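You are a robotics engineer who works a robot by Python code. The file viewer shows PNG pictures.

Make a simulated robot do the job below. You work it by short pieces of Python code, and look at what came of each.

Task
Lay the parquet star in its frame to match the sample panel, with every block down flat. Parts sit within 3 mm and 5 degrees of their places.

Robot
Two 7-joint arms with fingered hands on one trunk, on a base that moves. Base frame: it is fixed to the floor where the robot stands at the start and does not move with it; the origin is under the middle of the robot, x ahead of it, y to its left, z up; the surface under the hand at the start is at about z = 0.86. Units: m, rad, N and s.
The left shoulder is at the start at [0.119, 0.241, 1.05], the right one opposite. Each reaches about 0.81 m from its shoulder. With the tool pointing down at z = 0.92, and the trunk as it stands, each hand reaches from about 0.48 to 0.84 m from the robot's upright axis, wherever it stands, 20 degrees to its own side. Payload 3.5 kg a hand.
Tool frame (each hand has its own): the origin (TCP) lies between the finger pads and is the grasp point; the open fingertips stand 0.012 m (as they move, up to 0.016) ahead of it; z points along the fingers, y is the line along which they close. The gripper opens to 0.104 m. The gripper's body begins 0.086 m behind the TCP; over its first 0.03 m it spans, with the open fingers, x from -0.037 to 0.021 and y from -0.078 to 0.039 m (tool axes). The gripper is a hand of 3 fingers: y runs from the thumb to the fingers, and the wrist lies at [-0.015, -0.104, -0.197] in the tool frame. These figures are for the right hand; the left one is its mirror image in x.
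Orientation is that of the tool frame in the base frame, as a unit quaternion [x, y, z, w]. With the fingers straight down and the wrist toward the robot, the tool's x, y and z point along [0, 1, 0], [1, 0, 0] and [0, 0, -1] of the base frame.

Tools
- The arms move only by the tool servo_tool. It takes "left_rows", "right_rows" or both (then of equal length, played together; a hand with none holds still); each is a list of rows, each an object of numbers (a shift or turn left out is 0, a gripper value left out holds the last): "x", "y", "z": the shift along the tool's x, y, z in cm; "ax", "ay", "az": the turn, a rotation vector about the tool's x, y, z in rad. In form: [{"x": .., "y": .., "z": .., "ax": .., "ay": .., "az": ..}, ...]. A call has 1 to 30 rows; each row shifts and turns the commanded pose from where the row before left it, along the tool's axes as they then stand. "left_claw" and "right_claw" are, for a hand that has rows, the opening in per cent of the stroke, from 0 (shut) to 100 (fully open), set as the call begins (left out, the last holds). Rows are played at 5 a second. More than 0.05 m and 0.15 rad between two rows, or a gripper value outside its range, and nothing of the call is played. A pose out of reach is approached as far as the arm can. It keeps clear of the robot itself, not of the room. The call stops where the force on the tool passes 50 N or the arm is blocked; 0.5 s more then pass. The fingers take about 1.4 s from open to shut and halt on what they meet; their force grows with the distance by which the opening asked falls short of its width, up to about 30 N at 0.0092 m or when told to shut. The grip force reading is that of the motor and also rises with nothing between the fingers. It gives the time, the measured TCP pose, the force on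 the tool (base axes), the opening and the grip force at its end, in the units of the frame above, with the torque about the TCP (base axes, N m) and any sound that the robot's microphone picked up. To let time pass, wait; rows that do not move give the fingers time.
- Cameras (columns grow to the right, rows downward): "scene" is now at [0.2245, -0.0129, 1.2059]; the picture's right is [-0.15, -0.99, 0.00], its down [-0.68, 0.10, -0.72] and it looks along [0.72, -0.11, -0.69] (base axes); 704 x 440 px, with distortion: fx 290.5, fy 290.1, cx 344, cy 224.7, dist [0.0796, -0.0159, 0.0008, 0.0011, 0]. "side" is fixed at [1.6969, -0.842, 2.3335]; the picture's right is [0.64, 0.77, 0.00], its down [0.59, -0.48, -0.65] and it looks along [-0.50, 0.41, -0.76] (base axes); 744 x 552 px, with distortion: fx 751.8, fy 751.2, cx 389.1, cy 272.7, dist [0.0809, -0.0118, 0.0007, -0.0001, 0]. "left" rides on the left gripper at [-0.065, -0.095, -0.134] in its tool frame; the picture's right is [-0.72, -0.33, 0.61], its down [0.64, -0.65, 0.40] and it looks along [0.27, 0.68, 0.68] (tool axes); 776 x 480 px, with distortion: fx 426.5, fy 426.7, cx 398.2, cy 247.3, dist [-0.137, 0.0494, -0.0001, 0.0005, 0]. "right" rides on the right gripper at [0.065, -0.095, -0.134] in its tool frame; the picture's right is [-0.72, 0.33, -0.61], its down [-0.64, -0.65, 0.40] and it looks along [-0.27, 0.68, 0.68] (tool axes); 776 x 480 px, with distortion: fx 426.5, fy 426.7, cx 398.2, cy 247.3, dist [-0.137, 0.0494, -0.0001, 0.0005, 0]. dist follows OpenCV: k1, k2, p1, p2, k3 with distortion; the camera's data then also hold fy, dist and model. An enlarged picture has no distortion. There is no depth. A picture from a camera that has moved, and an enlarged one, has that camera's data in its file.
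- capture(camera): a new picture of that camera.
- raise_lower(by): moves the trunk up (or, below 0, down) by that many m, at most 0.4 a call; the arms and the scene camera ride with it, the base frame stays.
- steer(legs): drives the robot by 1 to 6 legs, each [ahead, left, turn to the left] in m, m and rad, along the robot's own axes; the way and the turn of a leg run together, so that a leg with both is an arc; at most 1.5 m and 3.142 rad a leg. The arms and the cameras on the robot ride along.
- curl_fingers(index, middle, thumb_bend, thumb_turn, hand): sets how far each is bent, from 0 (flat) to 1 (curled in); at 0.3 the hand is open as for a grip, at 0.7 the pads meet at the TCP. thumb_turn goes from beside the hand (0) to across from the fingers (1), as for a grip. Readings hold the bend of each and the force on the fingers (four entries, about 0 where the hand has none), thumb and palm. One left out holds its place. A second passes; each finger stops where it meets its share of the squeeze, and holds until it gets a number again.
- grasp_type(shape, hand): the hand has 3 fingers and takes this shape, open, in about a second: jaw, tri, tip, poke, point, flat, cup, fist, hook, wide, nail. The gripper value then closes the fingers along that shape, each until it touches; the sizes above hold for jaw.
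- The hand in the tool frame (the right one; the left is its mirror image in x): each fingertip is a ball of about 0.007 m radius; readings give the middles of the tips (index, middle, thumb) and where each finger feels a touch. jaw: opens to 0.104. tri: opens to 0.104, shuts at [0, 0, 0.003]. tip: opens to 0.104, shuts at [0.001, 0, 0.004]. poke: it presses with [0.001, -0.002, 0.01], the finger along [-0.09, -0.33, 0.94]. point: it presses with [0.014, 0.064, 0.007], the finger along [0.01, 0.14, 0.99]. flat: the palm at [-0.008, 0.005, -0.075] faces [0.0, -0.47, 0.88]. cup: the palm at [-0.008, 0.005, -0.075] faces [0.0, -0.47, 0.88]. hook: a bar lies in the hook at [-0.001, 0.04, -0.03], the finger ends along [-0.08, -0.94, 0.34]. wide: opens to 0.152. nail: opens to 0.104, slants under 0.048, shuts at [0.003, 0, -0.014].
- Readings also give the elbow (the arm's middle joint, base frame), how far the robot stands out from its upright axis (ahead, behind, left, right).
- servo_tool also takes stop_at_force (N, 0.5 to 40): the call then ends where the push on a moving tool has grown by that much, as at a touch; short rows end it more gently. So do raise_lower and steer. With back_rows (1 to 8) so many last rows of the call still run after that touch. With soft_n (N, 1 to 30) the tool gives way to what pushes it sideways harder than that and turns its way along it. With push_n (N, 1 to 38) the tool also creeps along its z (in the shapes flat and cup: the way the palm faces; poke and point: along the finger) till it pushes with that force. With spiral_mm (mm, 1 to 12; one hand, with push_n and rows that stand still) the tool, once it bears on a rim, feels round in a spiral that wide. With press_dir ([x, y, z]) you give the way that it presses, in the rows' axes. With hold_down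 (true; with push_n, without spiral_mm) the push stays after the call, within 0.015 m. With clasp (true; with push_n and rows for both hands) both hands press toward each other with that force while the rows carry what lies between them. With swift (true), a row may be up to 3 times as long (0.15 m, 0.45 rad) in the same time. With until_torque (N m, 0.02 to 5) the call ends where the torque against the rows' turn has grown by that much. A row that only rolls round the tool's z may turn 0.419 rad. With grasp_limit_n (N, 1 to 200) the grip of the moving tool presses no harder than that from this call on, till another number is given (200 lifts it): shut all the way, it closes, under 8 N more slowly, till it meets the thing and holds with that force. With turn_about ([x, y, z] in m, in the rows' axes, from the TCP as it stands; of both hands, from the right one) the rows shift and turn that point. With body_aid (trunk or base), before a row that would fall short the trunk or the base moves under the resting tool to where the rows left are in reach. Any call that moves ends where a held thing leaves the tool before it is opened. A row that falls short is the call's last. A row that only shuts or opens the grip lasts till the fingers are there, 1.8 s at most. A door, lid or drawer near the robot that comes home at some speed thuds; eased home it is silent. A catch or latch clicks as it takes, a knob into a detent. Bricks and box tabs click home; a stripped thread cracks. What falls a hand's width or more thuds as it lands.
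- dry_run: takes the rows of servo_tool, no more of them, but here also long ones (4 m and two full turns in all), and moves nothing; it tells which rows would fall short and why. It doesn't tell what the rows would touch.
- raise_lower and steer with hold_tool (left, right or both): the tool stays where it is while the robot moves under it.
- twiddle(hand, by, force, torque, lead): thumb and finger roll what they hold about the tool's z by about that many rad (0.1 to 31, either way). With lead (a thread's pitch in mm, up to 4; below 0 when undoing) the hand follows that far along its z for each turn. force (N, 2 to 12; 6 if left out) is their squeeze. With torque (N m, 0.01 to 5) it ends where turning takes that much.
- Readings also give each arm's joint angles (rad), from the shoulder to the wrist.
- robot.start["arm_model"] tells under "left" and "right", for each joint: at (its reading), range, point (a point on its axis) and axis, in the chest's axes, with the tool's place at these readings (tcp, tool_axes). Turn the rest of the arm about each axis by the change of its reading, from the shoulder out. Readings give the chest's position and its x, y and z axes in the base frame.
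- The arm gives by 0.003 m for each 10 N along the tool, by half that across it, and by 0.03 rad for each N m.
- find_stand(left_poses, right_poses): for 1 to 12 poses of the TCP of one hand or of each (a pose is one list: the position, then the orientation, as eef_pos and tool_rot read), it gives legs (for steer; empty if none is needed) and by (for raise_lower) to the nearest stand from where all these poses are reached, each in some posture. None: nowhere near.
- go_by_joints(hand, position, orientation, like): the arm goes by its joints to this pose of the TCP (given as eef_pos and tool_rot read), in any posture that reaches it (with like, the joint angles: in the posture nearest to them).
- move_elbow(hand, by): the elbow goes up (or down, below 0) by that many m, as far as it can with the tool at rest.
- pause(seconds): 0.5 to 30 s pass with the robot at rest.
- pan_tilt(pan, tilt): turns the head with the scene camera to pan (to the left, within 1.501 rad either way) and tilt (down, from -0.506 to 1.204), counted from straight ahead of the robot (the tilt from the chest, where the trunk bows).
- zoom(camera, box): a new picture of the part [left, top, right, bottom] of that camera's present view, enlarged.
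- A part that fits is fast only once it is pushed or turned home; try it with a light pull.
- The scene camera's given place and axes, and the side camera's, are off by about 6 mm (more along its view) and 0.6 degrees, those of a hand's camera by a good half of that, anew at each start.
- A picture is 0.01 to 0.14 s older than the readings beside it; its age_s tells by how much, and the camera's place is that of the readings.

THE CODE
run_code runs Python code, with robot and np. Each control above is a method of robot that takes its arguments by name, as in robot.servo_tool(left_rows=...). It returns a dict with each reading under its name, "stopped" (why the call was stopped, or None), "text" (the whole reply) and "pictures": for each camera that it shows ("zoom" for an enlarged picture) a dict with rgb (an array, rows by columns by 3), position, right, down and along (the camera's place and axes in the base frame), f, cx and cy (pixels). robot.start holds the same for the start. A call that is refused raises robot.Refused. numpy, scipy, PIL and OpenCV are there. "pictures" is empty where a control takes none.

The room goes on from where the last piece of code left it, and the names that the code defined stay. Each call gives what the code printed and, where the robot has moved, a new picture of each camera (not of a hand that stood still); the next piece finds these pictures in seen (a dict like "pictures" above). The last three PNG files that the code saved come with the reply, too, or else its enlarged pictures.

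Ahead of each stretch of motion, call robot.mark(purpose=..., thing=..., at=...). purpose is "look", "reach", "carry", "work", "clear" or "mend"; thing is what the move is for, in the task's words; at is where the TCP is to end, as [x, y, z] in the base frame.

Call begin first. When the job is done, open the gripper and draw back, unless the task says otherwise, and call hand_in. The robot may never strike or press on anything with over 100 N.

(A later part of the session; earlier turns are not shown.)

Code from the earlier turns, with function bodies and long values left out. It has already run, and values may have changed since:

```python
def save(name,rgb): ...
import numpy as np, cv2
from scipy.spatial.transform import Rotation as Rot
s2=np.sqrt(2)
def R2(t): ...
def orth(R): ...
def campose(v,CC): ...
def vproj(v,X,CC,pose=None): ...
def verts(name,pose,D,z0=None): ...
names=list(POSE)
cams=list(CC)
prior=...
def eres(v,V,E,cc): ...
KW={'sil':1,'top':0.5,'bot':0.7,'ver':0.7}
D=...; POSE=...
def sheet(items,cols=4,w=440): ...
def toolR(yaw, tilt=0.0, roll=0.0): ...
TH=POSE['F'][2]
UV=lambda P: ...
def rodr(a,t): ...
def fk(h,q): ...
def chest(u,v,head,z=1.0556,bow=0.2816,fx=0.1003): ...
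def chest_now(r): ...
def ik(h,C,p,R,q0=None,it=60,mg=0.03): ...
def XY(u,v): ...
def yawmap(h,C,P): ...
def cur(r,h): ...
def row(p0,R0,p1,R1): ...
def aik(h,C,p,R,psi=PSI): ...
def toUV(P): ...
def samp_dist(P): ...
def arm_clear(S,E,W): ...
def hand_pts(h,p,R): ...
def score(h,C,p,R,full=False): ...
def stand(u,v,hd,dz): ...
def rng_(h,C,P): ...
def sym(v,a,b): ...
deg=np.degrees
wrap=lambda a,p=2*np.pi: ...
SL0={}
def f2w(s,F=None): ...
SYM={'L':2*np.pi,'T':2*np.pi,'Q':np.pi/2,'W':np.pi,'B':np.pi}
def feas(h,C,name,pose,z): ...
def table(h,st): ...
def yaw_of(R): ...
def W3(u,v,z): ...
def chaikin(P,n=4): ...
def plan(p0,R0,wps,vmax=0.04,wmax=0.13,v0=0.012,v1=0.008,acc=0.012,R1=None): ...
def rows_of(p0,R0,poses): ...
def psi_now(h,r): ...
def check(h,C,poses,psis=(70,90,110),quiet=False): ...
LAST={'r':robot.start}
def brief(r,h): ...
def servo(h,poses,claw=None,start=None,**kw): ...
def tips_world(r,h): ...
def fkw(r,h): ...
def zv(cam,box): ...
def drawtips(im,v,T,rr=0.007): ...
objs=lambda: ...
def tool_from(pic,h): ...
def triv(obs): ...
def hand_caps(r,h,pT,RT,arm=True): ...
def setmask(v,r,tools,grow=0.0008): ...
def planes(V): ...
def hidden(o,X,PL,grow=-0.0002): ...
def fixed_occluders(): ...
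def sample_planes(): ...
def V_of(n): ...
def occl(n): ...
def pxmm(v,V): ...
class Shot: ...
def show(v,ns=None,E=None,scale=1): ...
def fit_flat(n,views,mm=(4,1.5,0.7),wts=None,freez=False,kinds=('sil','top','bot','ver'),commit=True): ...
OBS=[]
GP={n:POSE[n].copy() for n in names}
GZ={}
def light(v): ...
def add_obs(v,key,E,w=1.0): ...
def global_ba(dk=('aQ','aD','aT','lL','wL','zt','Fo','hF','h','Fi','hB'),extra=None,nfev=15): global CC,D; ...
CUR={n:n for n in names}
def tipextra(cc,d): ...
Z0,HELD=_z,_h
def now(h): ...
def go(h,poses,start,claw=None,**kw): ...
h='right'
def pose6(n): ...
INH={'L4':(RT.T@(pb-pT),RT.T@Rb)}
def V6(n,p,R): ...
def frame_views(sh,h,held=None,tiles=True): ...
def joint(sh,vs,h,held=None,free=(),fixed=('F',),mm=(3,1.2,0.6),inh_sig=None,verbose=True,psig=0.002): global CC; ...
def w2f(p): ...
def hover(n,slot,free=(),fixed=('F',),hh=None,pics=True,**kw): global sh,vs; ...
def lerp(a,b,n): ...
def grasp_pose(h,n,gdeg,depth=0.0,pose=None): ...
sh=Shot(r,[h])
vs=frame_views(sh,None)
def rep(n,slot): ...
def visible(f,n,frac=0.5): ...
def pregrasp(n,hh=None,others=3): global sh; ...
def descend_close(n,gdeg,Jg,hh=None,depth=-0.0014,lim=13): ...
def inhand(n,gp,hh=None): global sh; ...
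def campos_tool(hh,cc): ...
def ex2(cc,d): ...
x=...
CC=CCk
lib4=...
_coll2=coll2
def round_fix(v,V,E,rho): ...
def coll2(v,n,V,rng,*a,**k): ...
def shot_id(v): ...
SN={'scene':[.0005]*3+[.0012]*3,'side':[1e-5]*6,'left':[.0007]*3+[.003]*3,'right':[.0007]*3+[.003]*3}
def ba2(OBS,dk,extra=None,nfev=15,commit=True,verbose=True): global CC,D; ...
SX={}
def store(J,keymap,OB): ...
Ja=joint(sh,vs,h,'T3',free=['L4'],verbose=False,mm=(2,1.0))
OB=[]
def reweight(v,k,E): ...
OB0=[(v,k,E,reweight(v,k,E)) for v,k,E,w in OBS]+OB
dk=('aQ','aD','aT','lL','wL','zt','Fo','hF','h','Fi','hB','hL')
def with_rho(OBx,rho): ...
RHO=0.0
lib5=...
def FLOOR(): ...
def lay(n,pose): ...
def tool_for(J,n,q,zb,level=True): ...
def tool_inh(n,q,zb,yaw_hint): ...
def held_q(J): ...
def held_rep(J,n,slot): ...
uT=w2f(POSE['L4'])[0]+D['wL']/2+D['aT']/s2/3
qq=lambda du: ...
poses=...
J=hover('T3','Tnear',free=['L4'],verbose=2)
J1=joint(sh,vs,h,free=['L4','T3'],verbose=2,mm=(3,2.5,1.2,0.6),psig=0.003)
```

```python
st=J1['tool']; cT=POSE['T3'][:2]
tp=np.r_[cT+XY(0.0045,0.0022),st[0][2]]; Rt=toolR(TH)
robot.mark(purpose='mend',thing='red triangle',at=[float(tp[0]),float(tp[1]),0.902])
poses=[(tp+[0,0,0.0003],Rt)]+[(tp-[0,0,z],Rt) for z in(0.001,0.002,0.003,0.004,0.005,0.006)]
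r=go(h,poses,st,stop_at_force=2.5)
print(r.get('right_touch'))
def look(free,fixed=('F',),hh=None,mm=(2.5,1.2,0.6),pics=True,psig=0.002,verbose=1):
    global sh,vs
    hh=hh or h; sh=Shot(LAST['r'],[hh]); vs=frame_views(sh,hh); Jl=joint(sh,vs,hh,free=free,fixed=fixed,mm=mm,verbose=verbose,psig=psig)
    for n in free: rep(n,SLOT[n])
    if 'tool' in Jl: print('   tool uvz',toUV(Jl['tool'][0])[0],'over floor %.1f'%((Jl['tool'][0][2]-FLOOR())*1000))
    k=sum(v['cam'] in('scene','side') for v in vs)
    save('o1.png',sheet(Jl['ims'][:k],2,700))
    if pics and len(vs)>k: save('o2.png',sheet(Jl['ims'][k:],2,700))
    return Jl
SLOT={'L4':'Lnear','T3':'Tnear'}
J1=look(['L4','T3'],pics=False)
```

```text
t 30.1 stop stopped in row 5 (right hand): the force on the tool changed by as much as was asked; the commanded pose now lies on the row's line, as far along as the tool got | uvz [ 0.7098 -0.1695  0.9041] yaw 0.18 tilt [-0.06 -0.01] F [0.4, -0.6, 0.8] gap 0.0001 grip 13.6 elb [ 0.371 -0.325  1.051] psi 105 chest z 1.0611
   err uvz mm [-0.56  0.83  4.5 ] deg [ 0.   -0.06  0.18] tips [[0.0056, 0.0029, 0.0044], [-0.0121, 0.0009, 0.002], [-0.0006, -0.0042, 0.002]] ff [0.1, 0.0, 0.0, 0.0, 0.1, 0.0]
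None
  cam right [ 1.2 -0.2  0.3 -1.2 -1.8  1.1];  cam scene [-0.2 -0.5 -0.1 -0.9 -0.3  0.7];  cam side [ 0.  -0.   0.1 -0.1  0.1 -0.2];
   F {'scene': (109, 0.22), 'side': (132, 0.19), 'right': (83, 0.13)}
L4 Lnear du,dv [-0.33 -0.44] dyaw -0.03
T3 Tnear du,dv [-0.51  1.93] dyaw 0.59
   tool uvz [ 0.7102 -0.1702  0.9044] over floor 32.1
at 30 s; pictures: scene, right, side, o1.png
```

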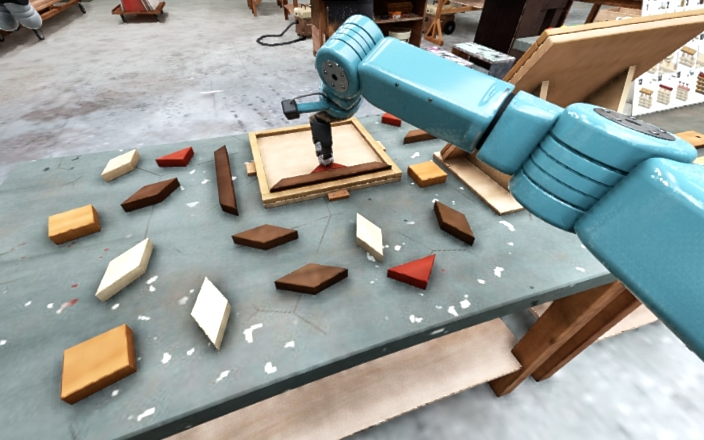

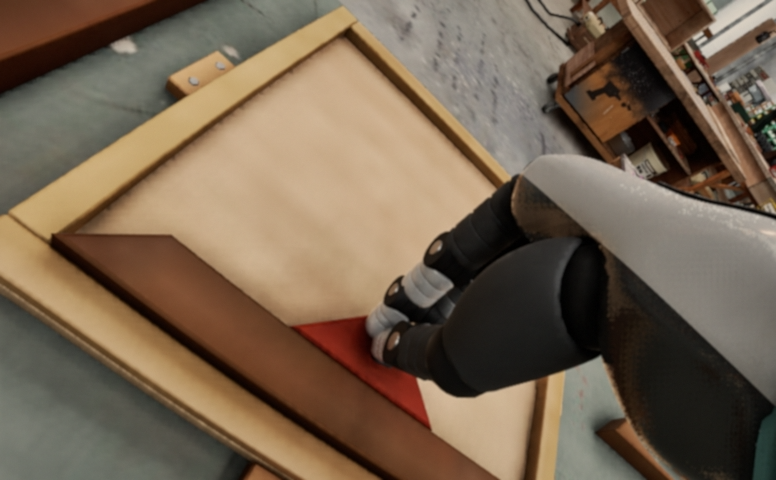

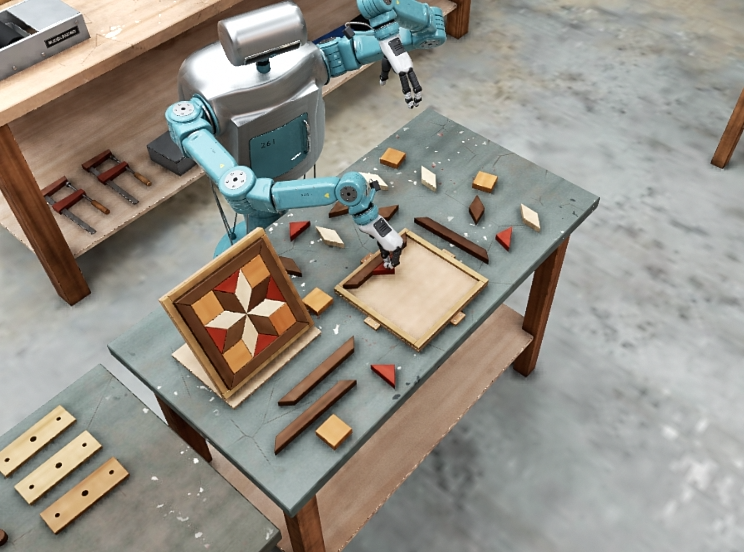

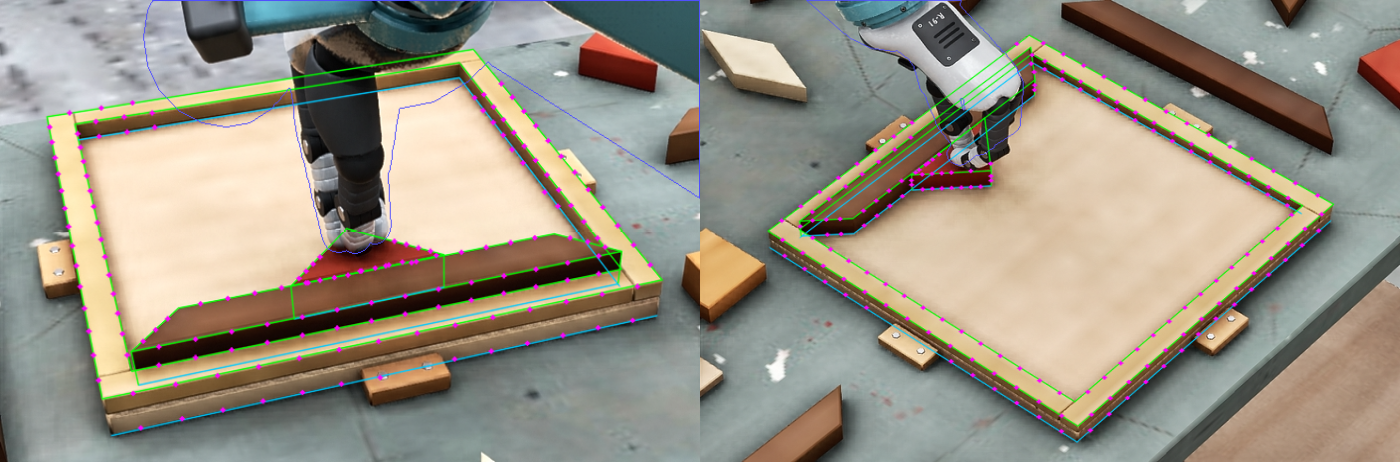

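```python
def drag(hh,dxy,st,dyaw=0.0,push=3,n=3):
    d=st[1].T@np.r_[dxy,0]*100
    rows=[{},{}]+[dict(x=float(d[0]/n),y=float(d[1]/n),az=float(-dyaw/n))]*n+[{}]
    rr=robot.servo_tool(**{hh+'_rows':rows},push_n=push); LAST['r']=rr
    print('  drag t',rr['time'],rr['stopped'],'F',rr[hh+'_contact_force'],'ff',rr[hh+'_finger forces'],'touch',rr.get(hh+'_touch')); return rr
r=drag(h,XY(-0.0003,-0.0022),J1['tool'])
J1=look(['L4','T3'],pics=False,mm=(2.5,2.0,1.2,0.6))
```

```text
drag t 31.4 None F [0.5, 0.9, 3.4] ff [0.1, 0.0, 0.0, 0.0, 0.1, 0.0] touch None
  cam right [ 0.2  0.9 -0.1 -0.5 -2.6  1.2];  cam scene [-0.2 -0.5 -0.1 -0.9 -0.4  0.6];  cam side [ 0.  -0.1  0.1 -0.1  0.1 -0.2];
   F {'scene': (111, 0.2), 'side': (132, 0.19), 'right': (83, 0.15)}
L4 Lnear du,dv [-0.34 -0.41] dyaw -0.02
T3 Tnear du,dv [-0.62  1.77] dyaw 0.50
   tool uvz [ 0.7097 -0.1711  0.9042] over floor 31.9
at 31 s; pictures: scene, side, o1.png
```

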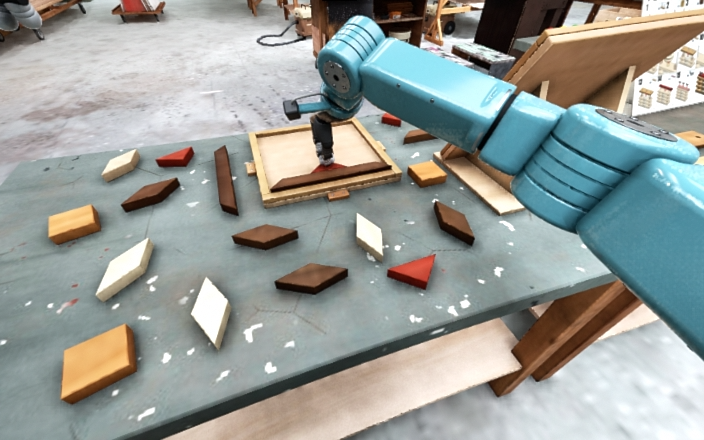

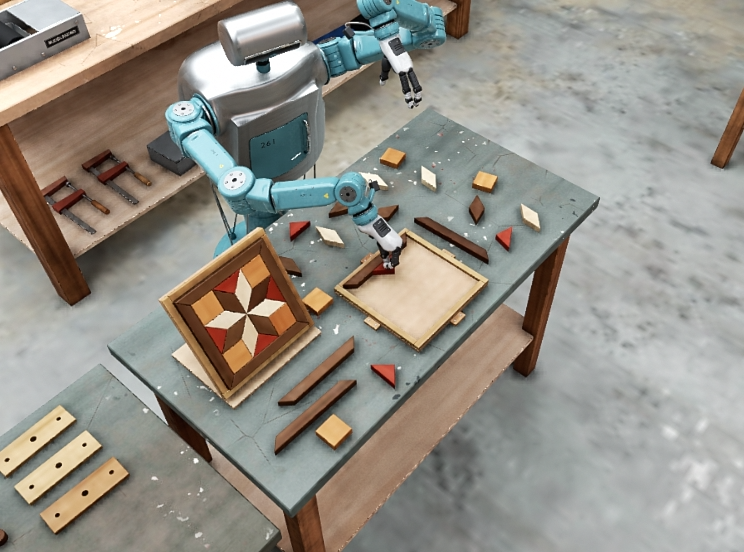

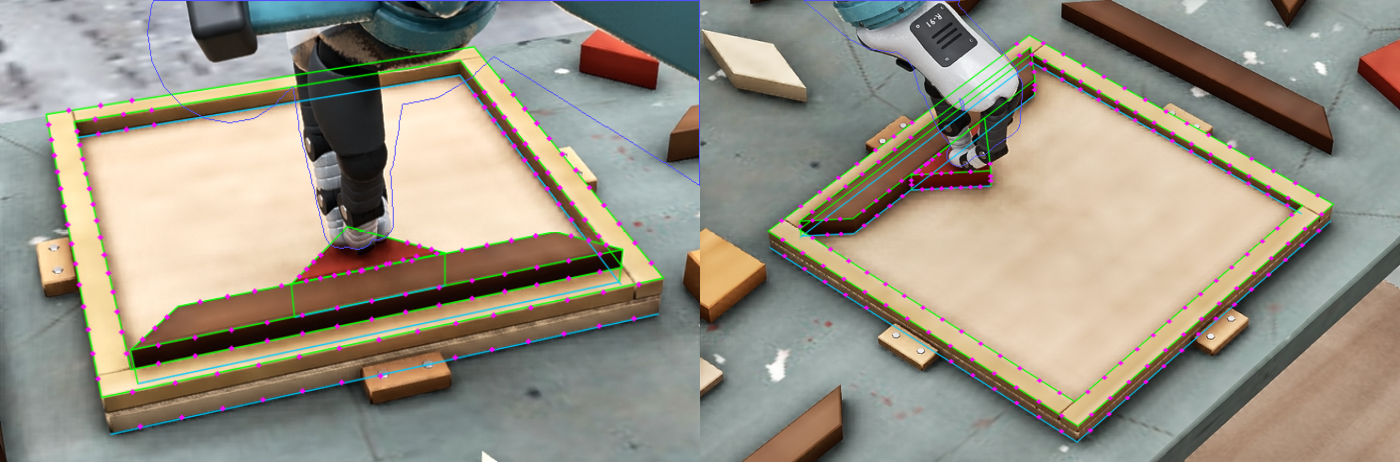

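```python
r=drag(h,XY(0.0,-0.0021),J1['tool'])
J1=look(['L4','T3'],pics=False,mm=(2.5,2.0,1.2,0.6))
save('o2.png',zv('side',[355,245,410,290])['rgb']); save('o3.png',zv('scene',[295,135,360,180])['rgb'])
```

```text
drag t 32.9 None F [0.8, 0.6, 3.0] ff [0.0, 0.0, 0.0, 0.0, 0.1, 0.0] touch None
  cam right [ 1.2  0.8 -0.2 -0.1 -2.   0.2];  cam scene [-0.4 -0.5  0.  -1.  -0.3  0.4];  cam side [ 0.  -0.   0.1 -0.1  0.1 -0.2];
   F {'scene': (112, 0.23), 'side': (132, 0.18), 'right': (84, 0.14)}
L4 Lnear du,dv [-0.31 -0.47] dyaw -0.01
T3 Tnear du,dv [-0.67  1.62] dyaw 0.42
   tool uvz [ 0.7094 -0.1738  0.9043] over floor 32.0
at 33 s; pictures: scene, side, o1.png, o2.png, o3.png
```

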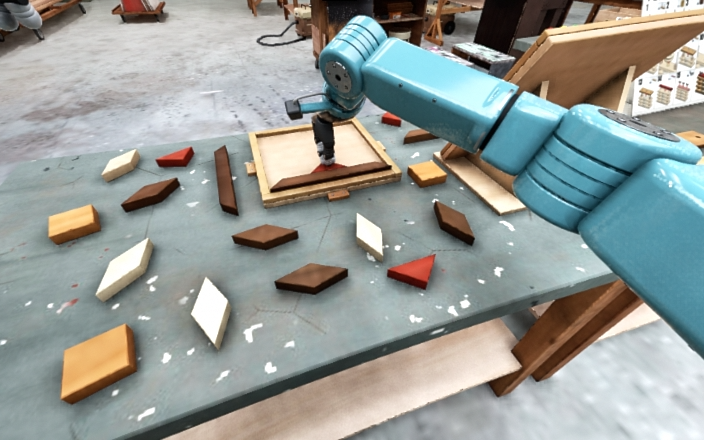

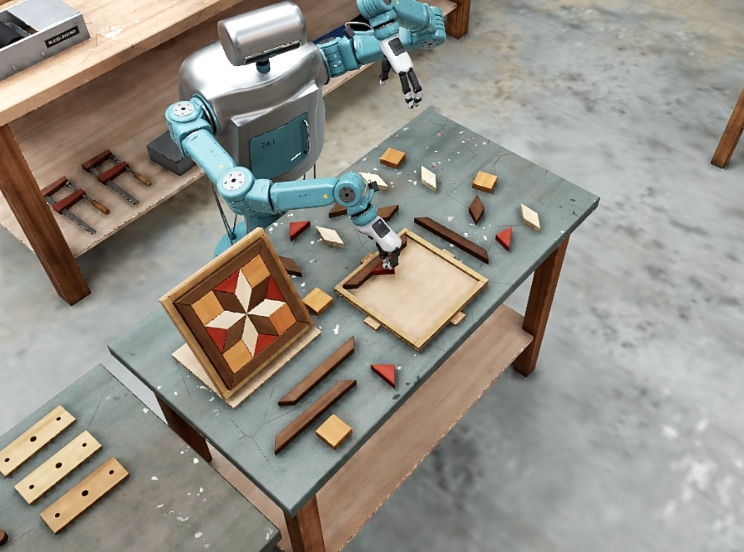

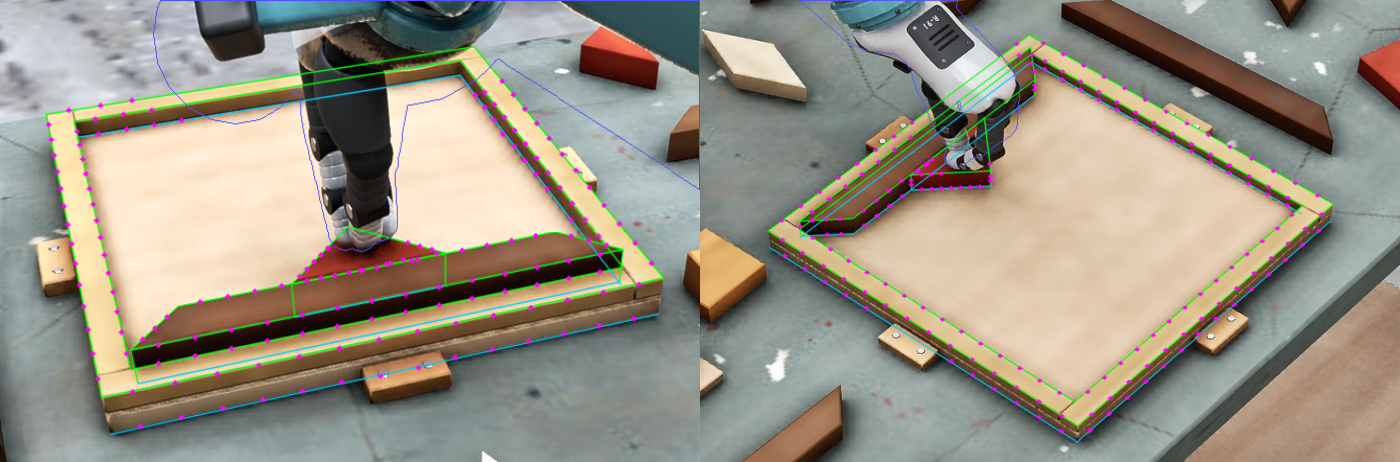

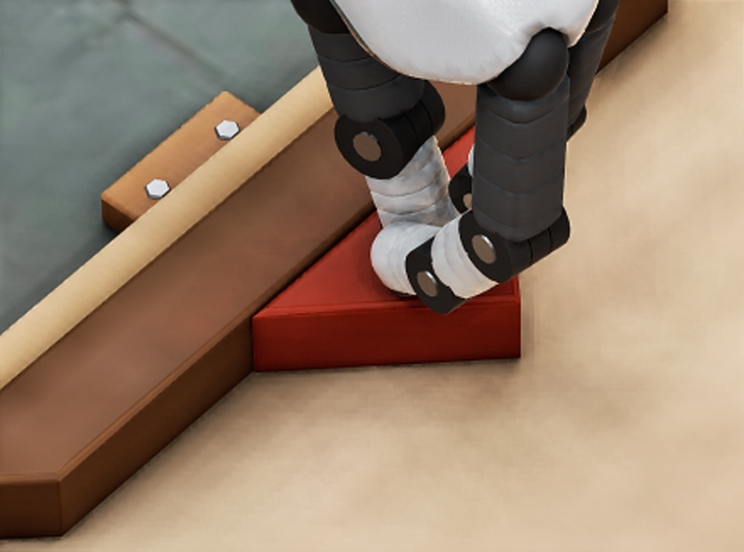

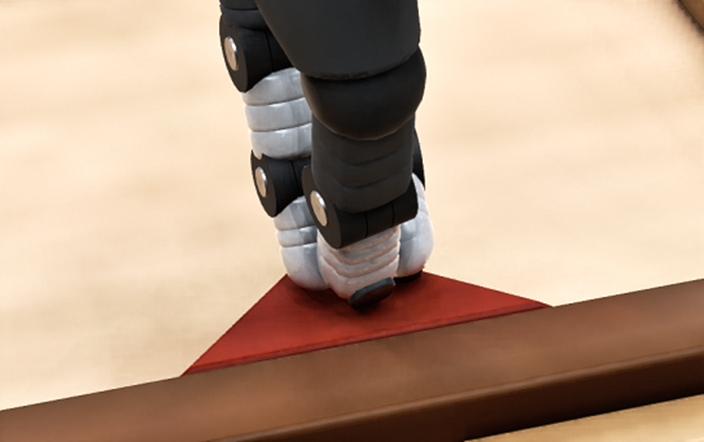

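```python
st=J1['tool']; Rt=toolR(TH,tilt=0.11); tipm=np.array([-0.0024,0.0343,0.0044])
def pad_pose(xy,zb): return np.r_[xy,FLOOR()+0.0191+0.0085+zb]-Rt@tipm,Rt
cT=POSE['T3'][:2]+XY(0.001,0.0005)
a=(st[0]+[0,0,0.005],st[1]); b=pad_pose(cT,0.005)
poses=[a]+lerp(a,b,3)+[pad_pose(cT,0.0025)]
robot.mark(purpose='mend',thing='red triangle',at=[float(x_) for x_ in pad_pose(cT,0)[0]])
r=go(h,poses,st,claw=53)
r=go(h,[pad_pose(cT,z) for z in(0.001,0,-0.001,-0.002,-0.003,-0.004)],poses[-1],stop_at_force=2.5)
print(r.get('right_touch'))
J1=look(['L4','T3'],pics=False)
```

```text
t 34.2 stop None | uvz [ 0.675  -0.1709  0.9093] yaw -0.33 tilt [ 6.08 -0.43] F [0.4, -0.3, -0.6] gap 0.0538 grip 0.0 elb [ 0.369 -0.338  1.054] psi 106 chest z 1.0611
   err uvz mm [ 1.8 -1.  -1.3] deg [-0.38 -0.28 -0.28] tips [[0.0064, 0.0357, 0.0033], [-0.0111, 0.0344, 0.0042], [0.0, -0.0365, 0.0033]] ff [0.0, 0.1, 0.0, 0.0, 0.0, 0.0]
t 35.4 stop stopped in row 3 (right hand): the force on the tool changed by as much as was asked; the commanded pose now lies on the row's line, as far along as the tool got | uvz [ 0.6737 -0.171   0.9076] yaw -0.24 tilt [ 6.09 -0.38] F [0.6, -0.4, 0.9] gap 0.0548 grip 0.1 elb [ 0.367 -0.341  1.053] psi 105 chest z 1.0611
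   err uvz mm [ 0.49 -1.15  3.54] deg [-0.34 -0.27 -0.2 ] tips [[0.0055, 0.0341, 0.0042], [-0.012, 0.0347, 0.0048], [0.0, -0.0365, 0.0033]] ff [0.4, 0.3, 0.0, 0.0, 0.1, 0.0]
[[0.0082, 0.037, 0.0122], None, None]
  cam right [ 0.7 -0.3 -0.7 -0.2 -2.3 -1.1];  cam scene [-0.2 -0.3  0.  -0.6 -0.5  0.4];  cam side [ 0.  -0.   0.1 -0.1  0.1 -0.1];
   F {'scene': (108, 0.17), 'side': (132, 0.18), 'right': (77, 0.13)}
L4 Lnear du,dv [-0.51 -0.38] dyaw 0.03
T3 Tnear du,dv [-0.71  1.55] dyaw 0.51
   tool uvz [ 0.6736 -0.1709  0.9085] over floor 36.1
at 35 s; pictures: scene, right, side, o1.png
```

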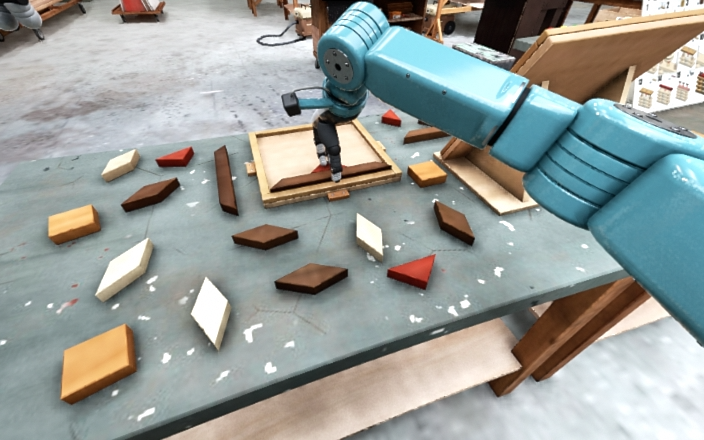

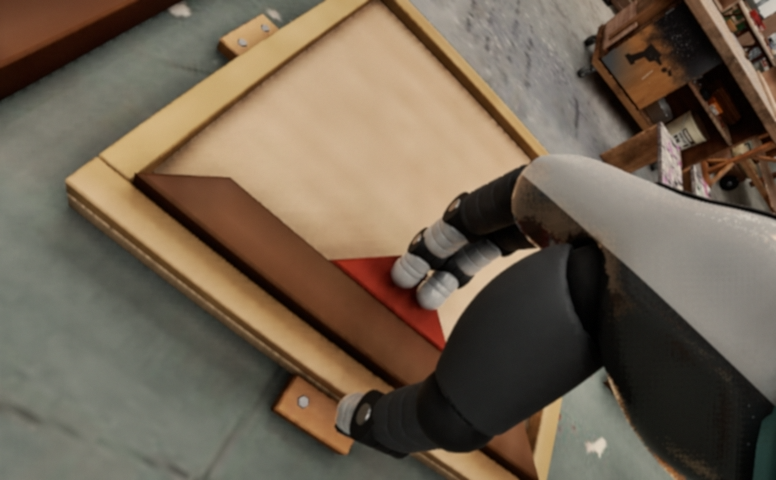

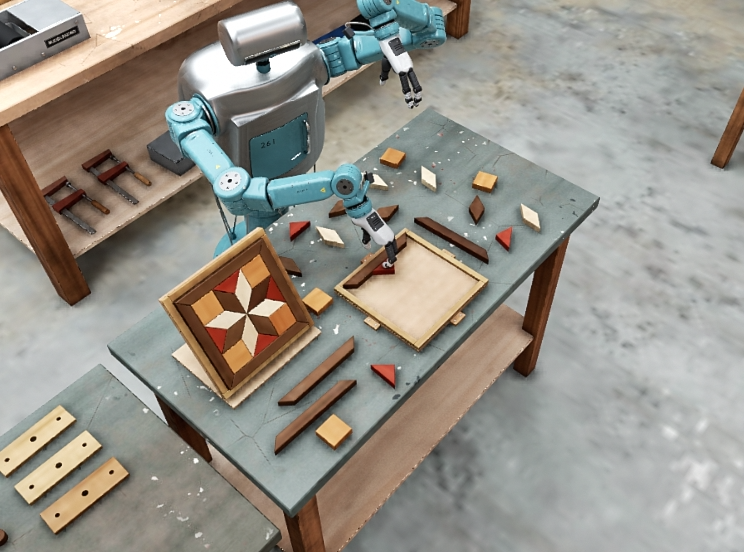

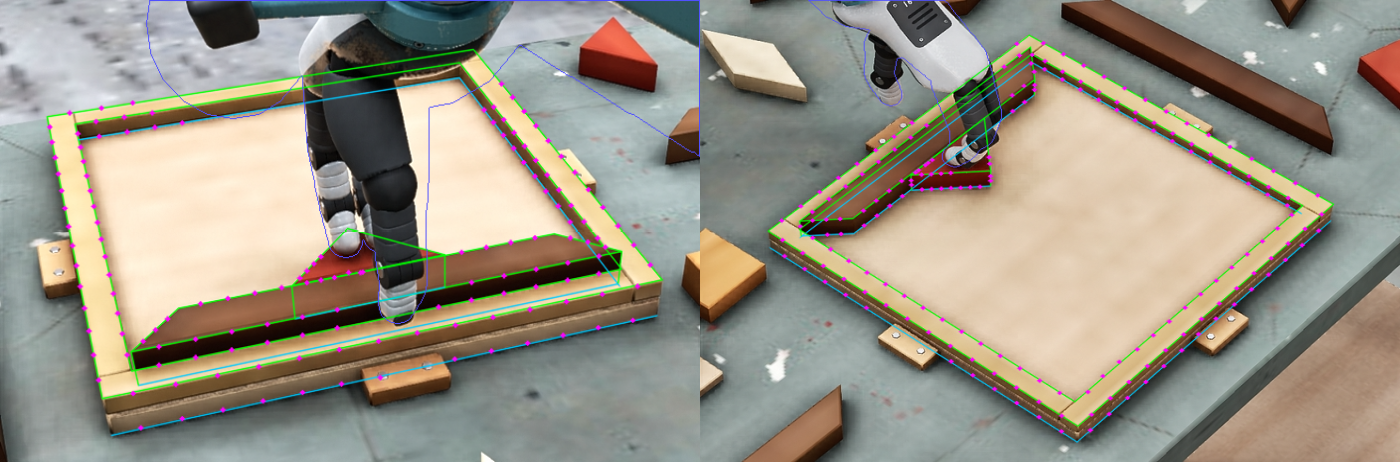

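```python
r=drag(h,XY(0.0,-0.0020),J1['tool'])
J1=look(['L4','T3'],pics=False,mm=(2.5,2.0,1.2,0.6))
```

```text
drag t 37.1 None F [0.1, 0.8, 4.1] ff [2.6, 1.0, 0.0, 0.0, 0.1, 0.1] touch [[0.0094, 0.0372, 0.0113], [-0.0075, 0.0328, 0.0118], None]
  cam right [ 1.4  0.2 -0.7 -0.3 -1.2 -0.3];  cam scene [-0.2 -0.3  0.  -0.7 -0.3  0.4];  cam side [ 0.  -0.1  0.1 -0.1  0.1 -0.1];
   F {'scene': (107, 0.19), 'side': (133, 0.21), 'right': (79, 0.12)}
L4 Lnear du,dv [-0.52 -0.42] dyaw 0.02
T3 Tnear du,dv [-0.66  1.61] dyaw 0.59
   tool uvz [ 0.674  -0.1726  0.9079] over floor 35.6
at 37 s; pictures: scene, side, o1.png
```

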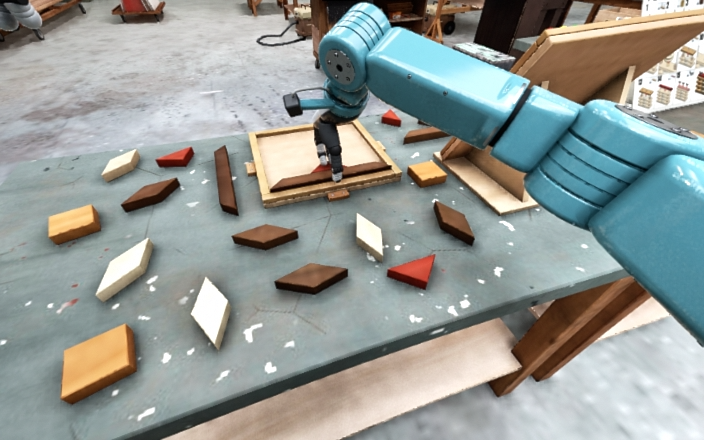

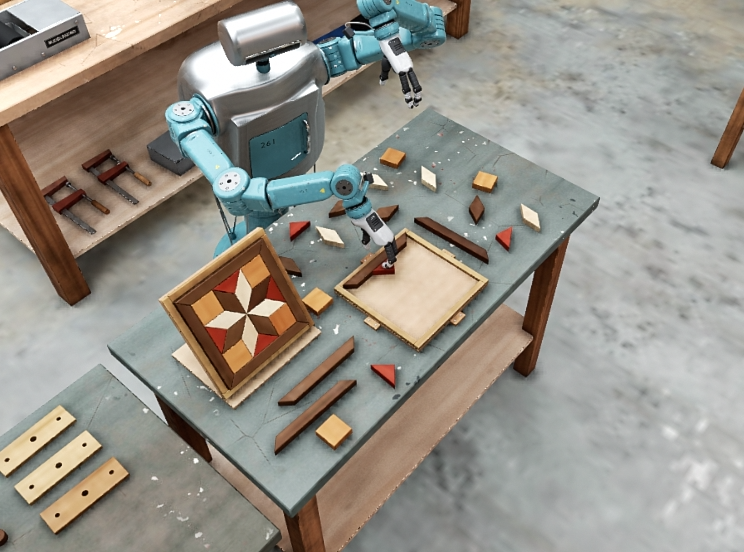

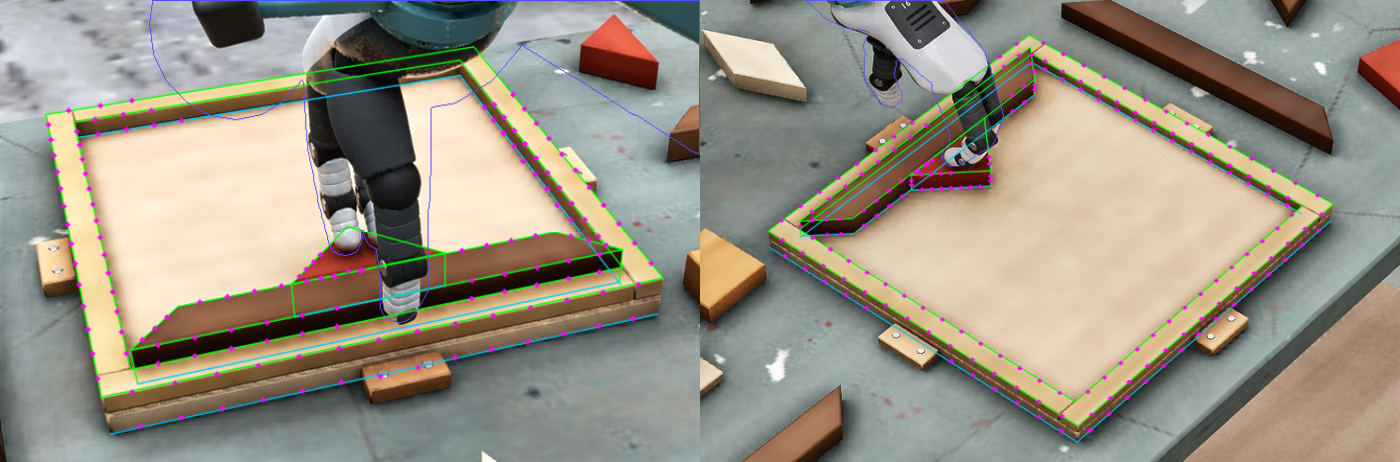

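```python
r=drag(h,XY(0.0,-0.0026),J1['tool'])
J1=look(['L4','T3'],pics=False,mm=(2.5,2.0,1.2,0.6))
```

```text
drag t 38.5 None F [-0.1, 1.0, 1.4] ff [0.8, 1.0, 0.1, 0.1, 0.0, 0.0] touch [[0.0089, 0.0363, 0.0109], [-0.0074, 0.0334, 0.0119], None]
  cam right [ 1.6 -0.5 -0.8  0.4 -2.3  0.4];  cam scene [-0.3 -0.3  0.1 -0.7 -0.1  0.4];  cam side [ 0.  -0.1  0.1 -0.1  0.1 -0.1];
   F {'scene': (109, 0.19), 'side': (133, 0.18), 'right': (79, 0.12)}
L4 Lnear du,dv [-0.52 -0.41] dyaw 0.03
T3 Tnear du,dv [-0.78  1.44] dyaw 0.44
   tool uvz [ 0.6737 -0.1754  0.908 ] over floor 35.7
at 38 s; pictures: scene, side, o1.png
```

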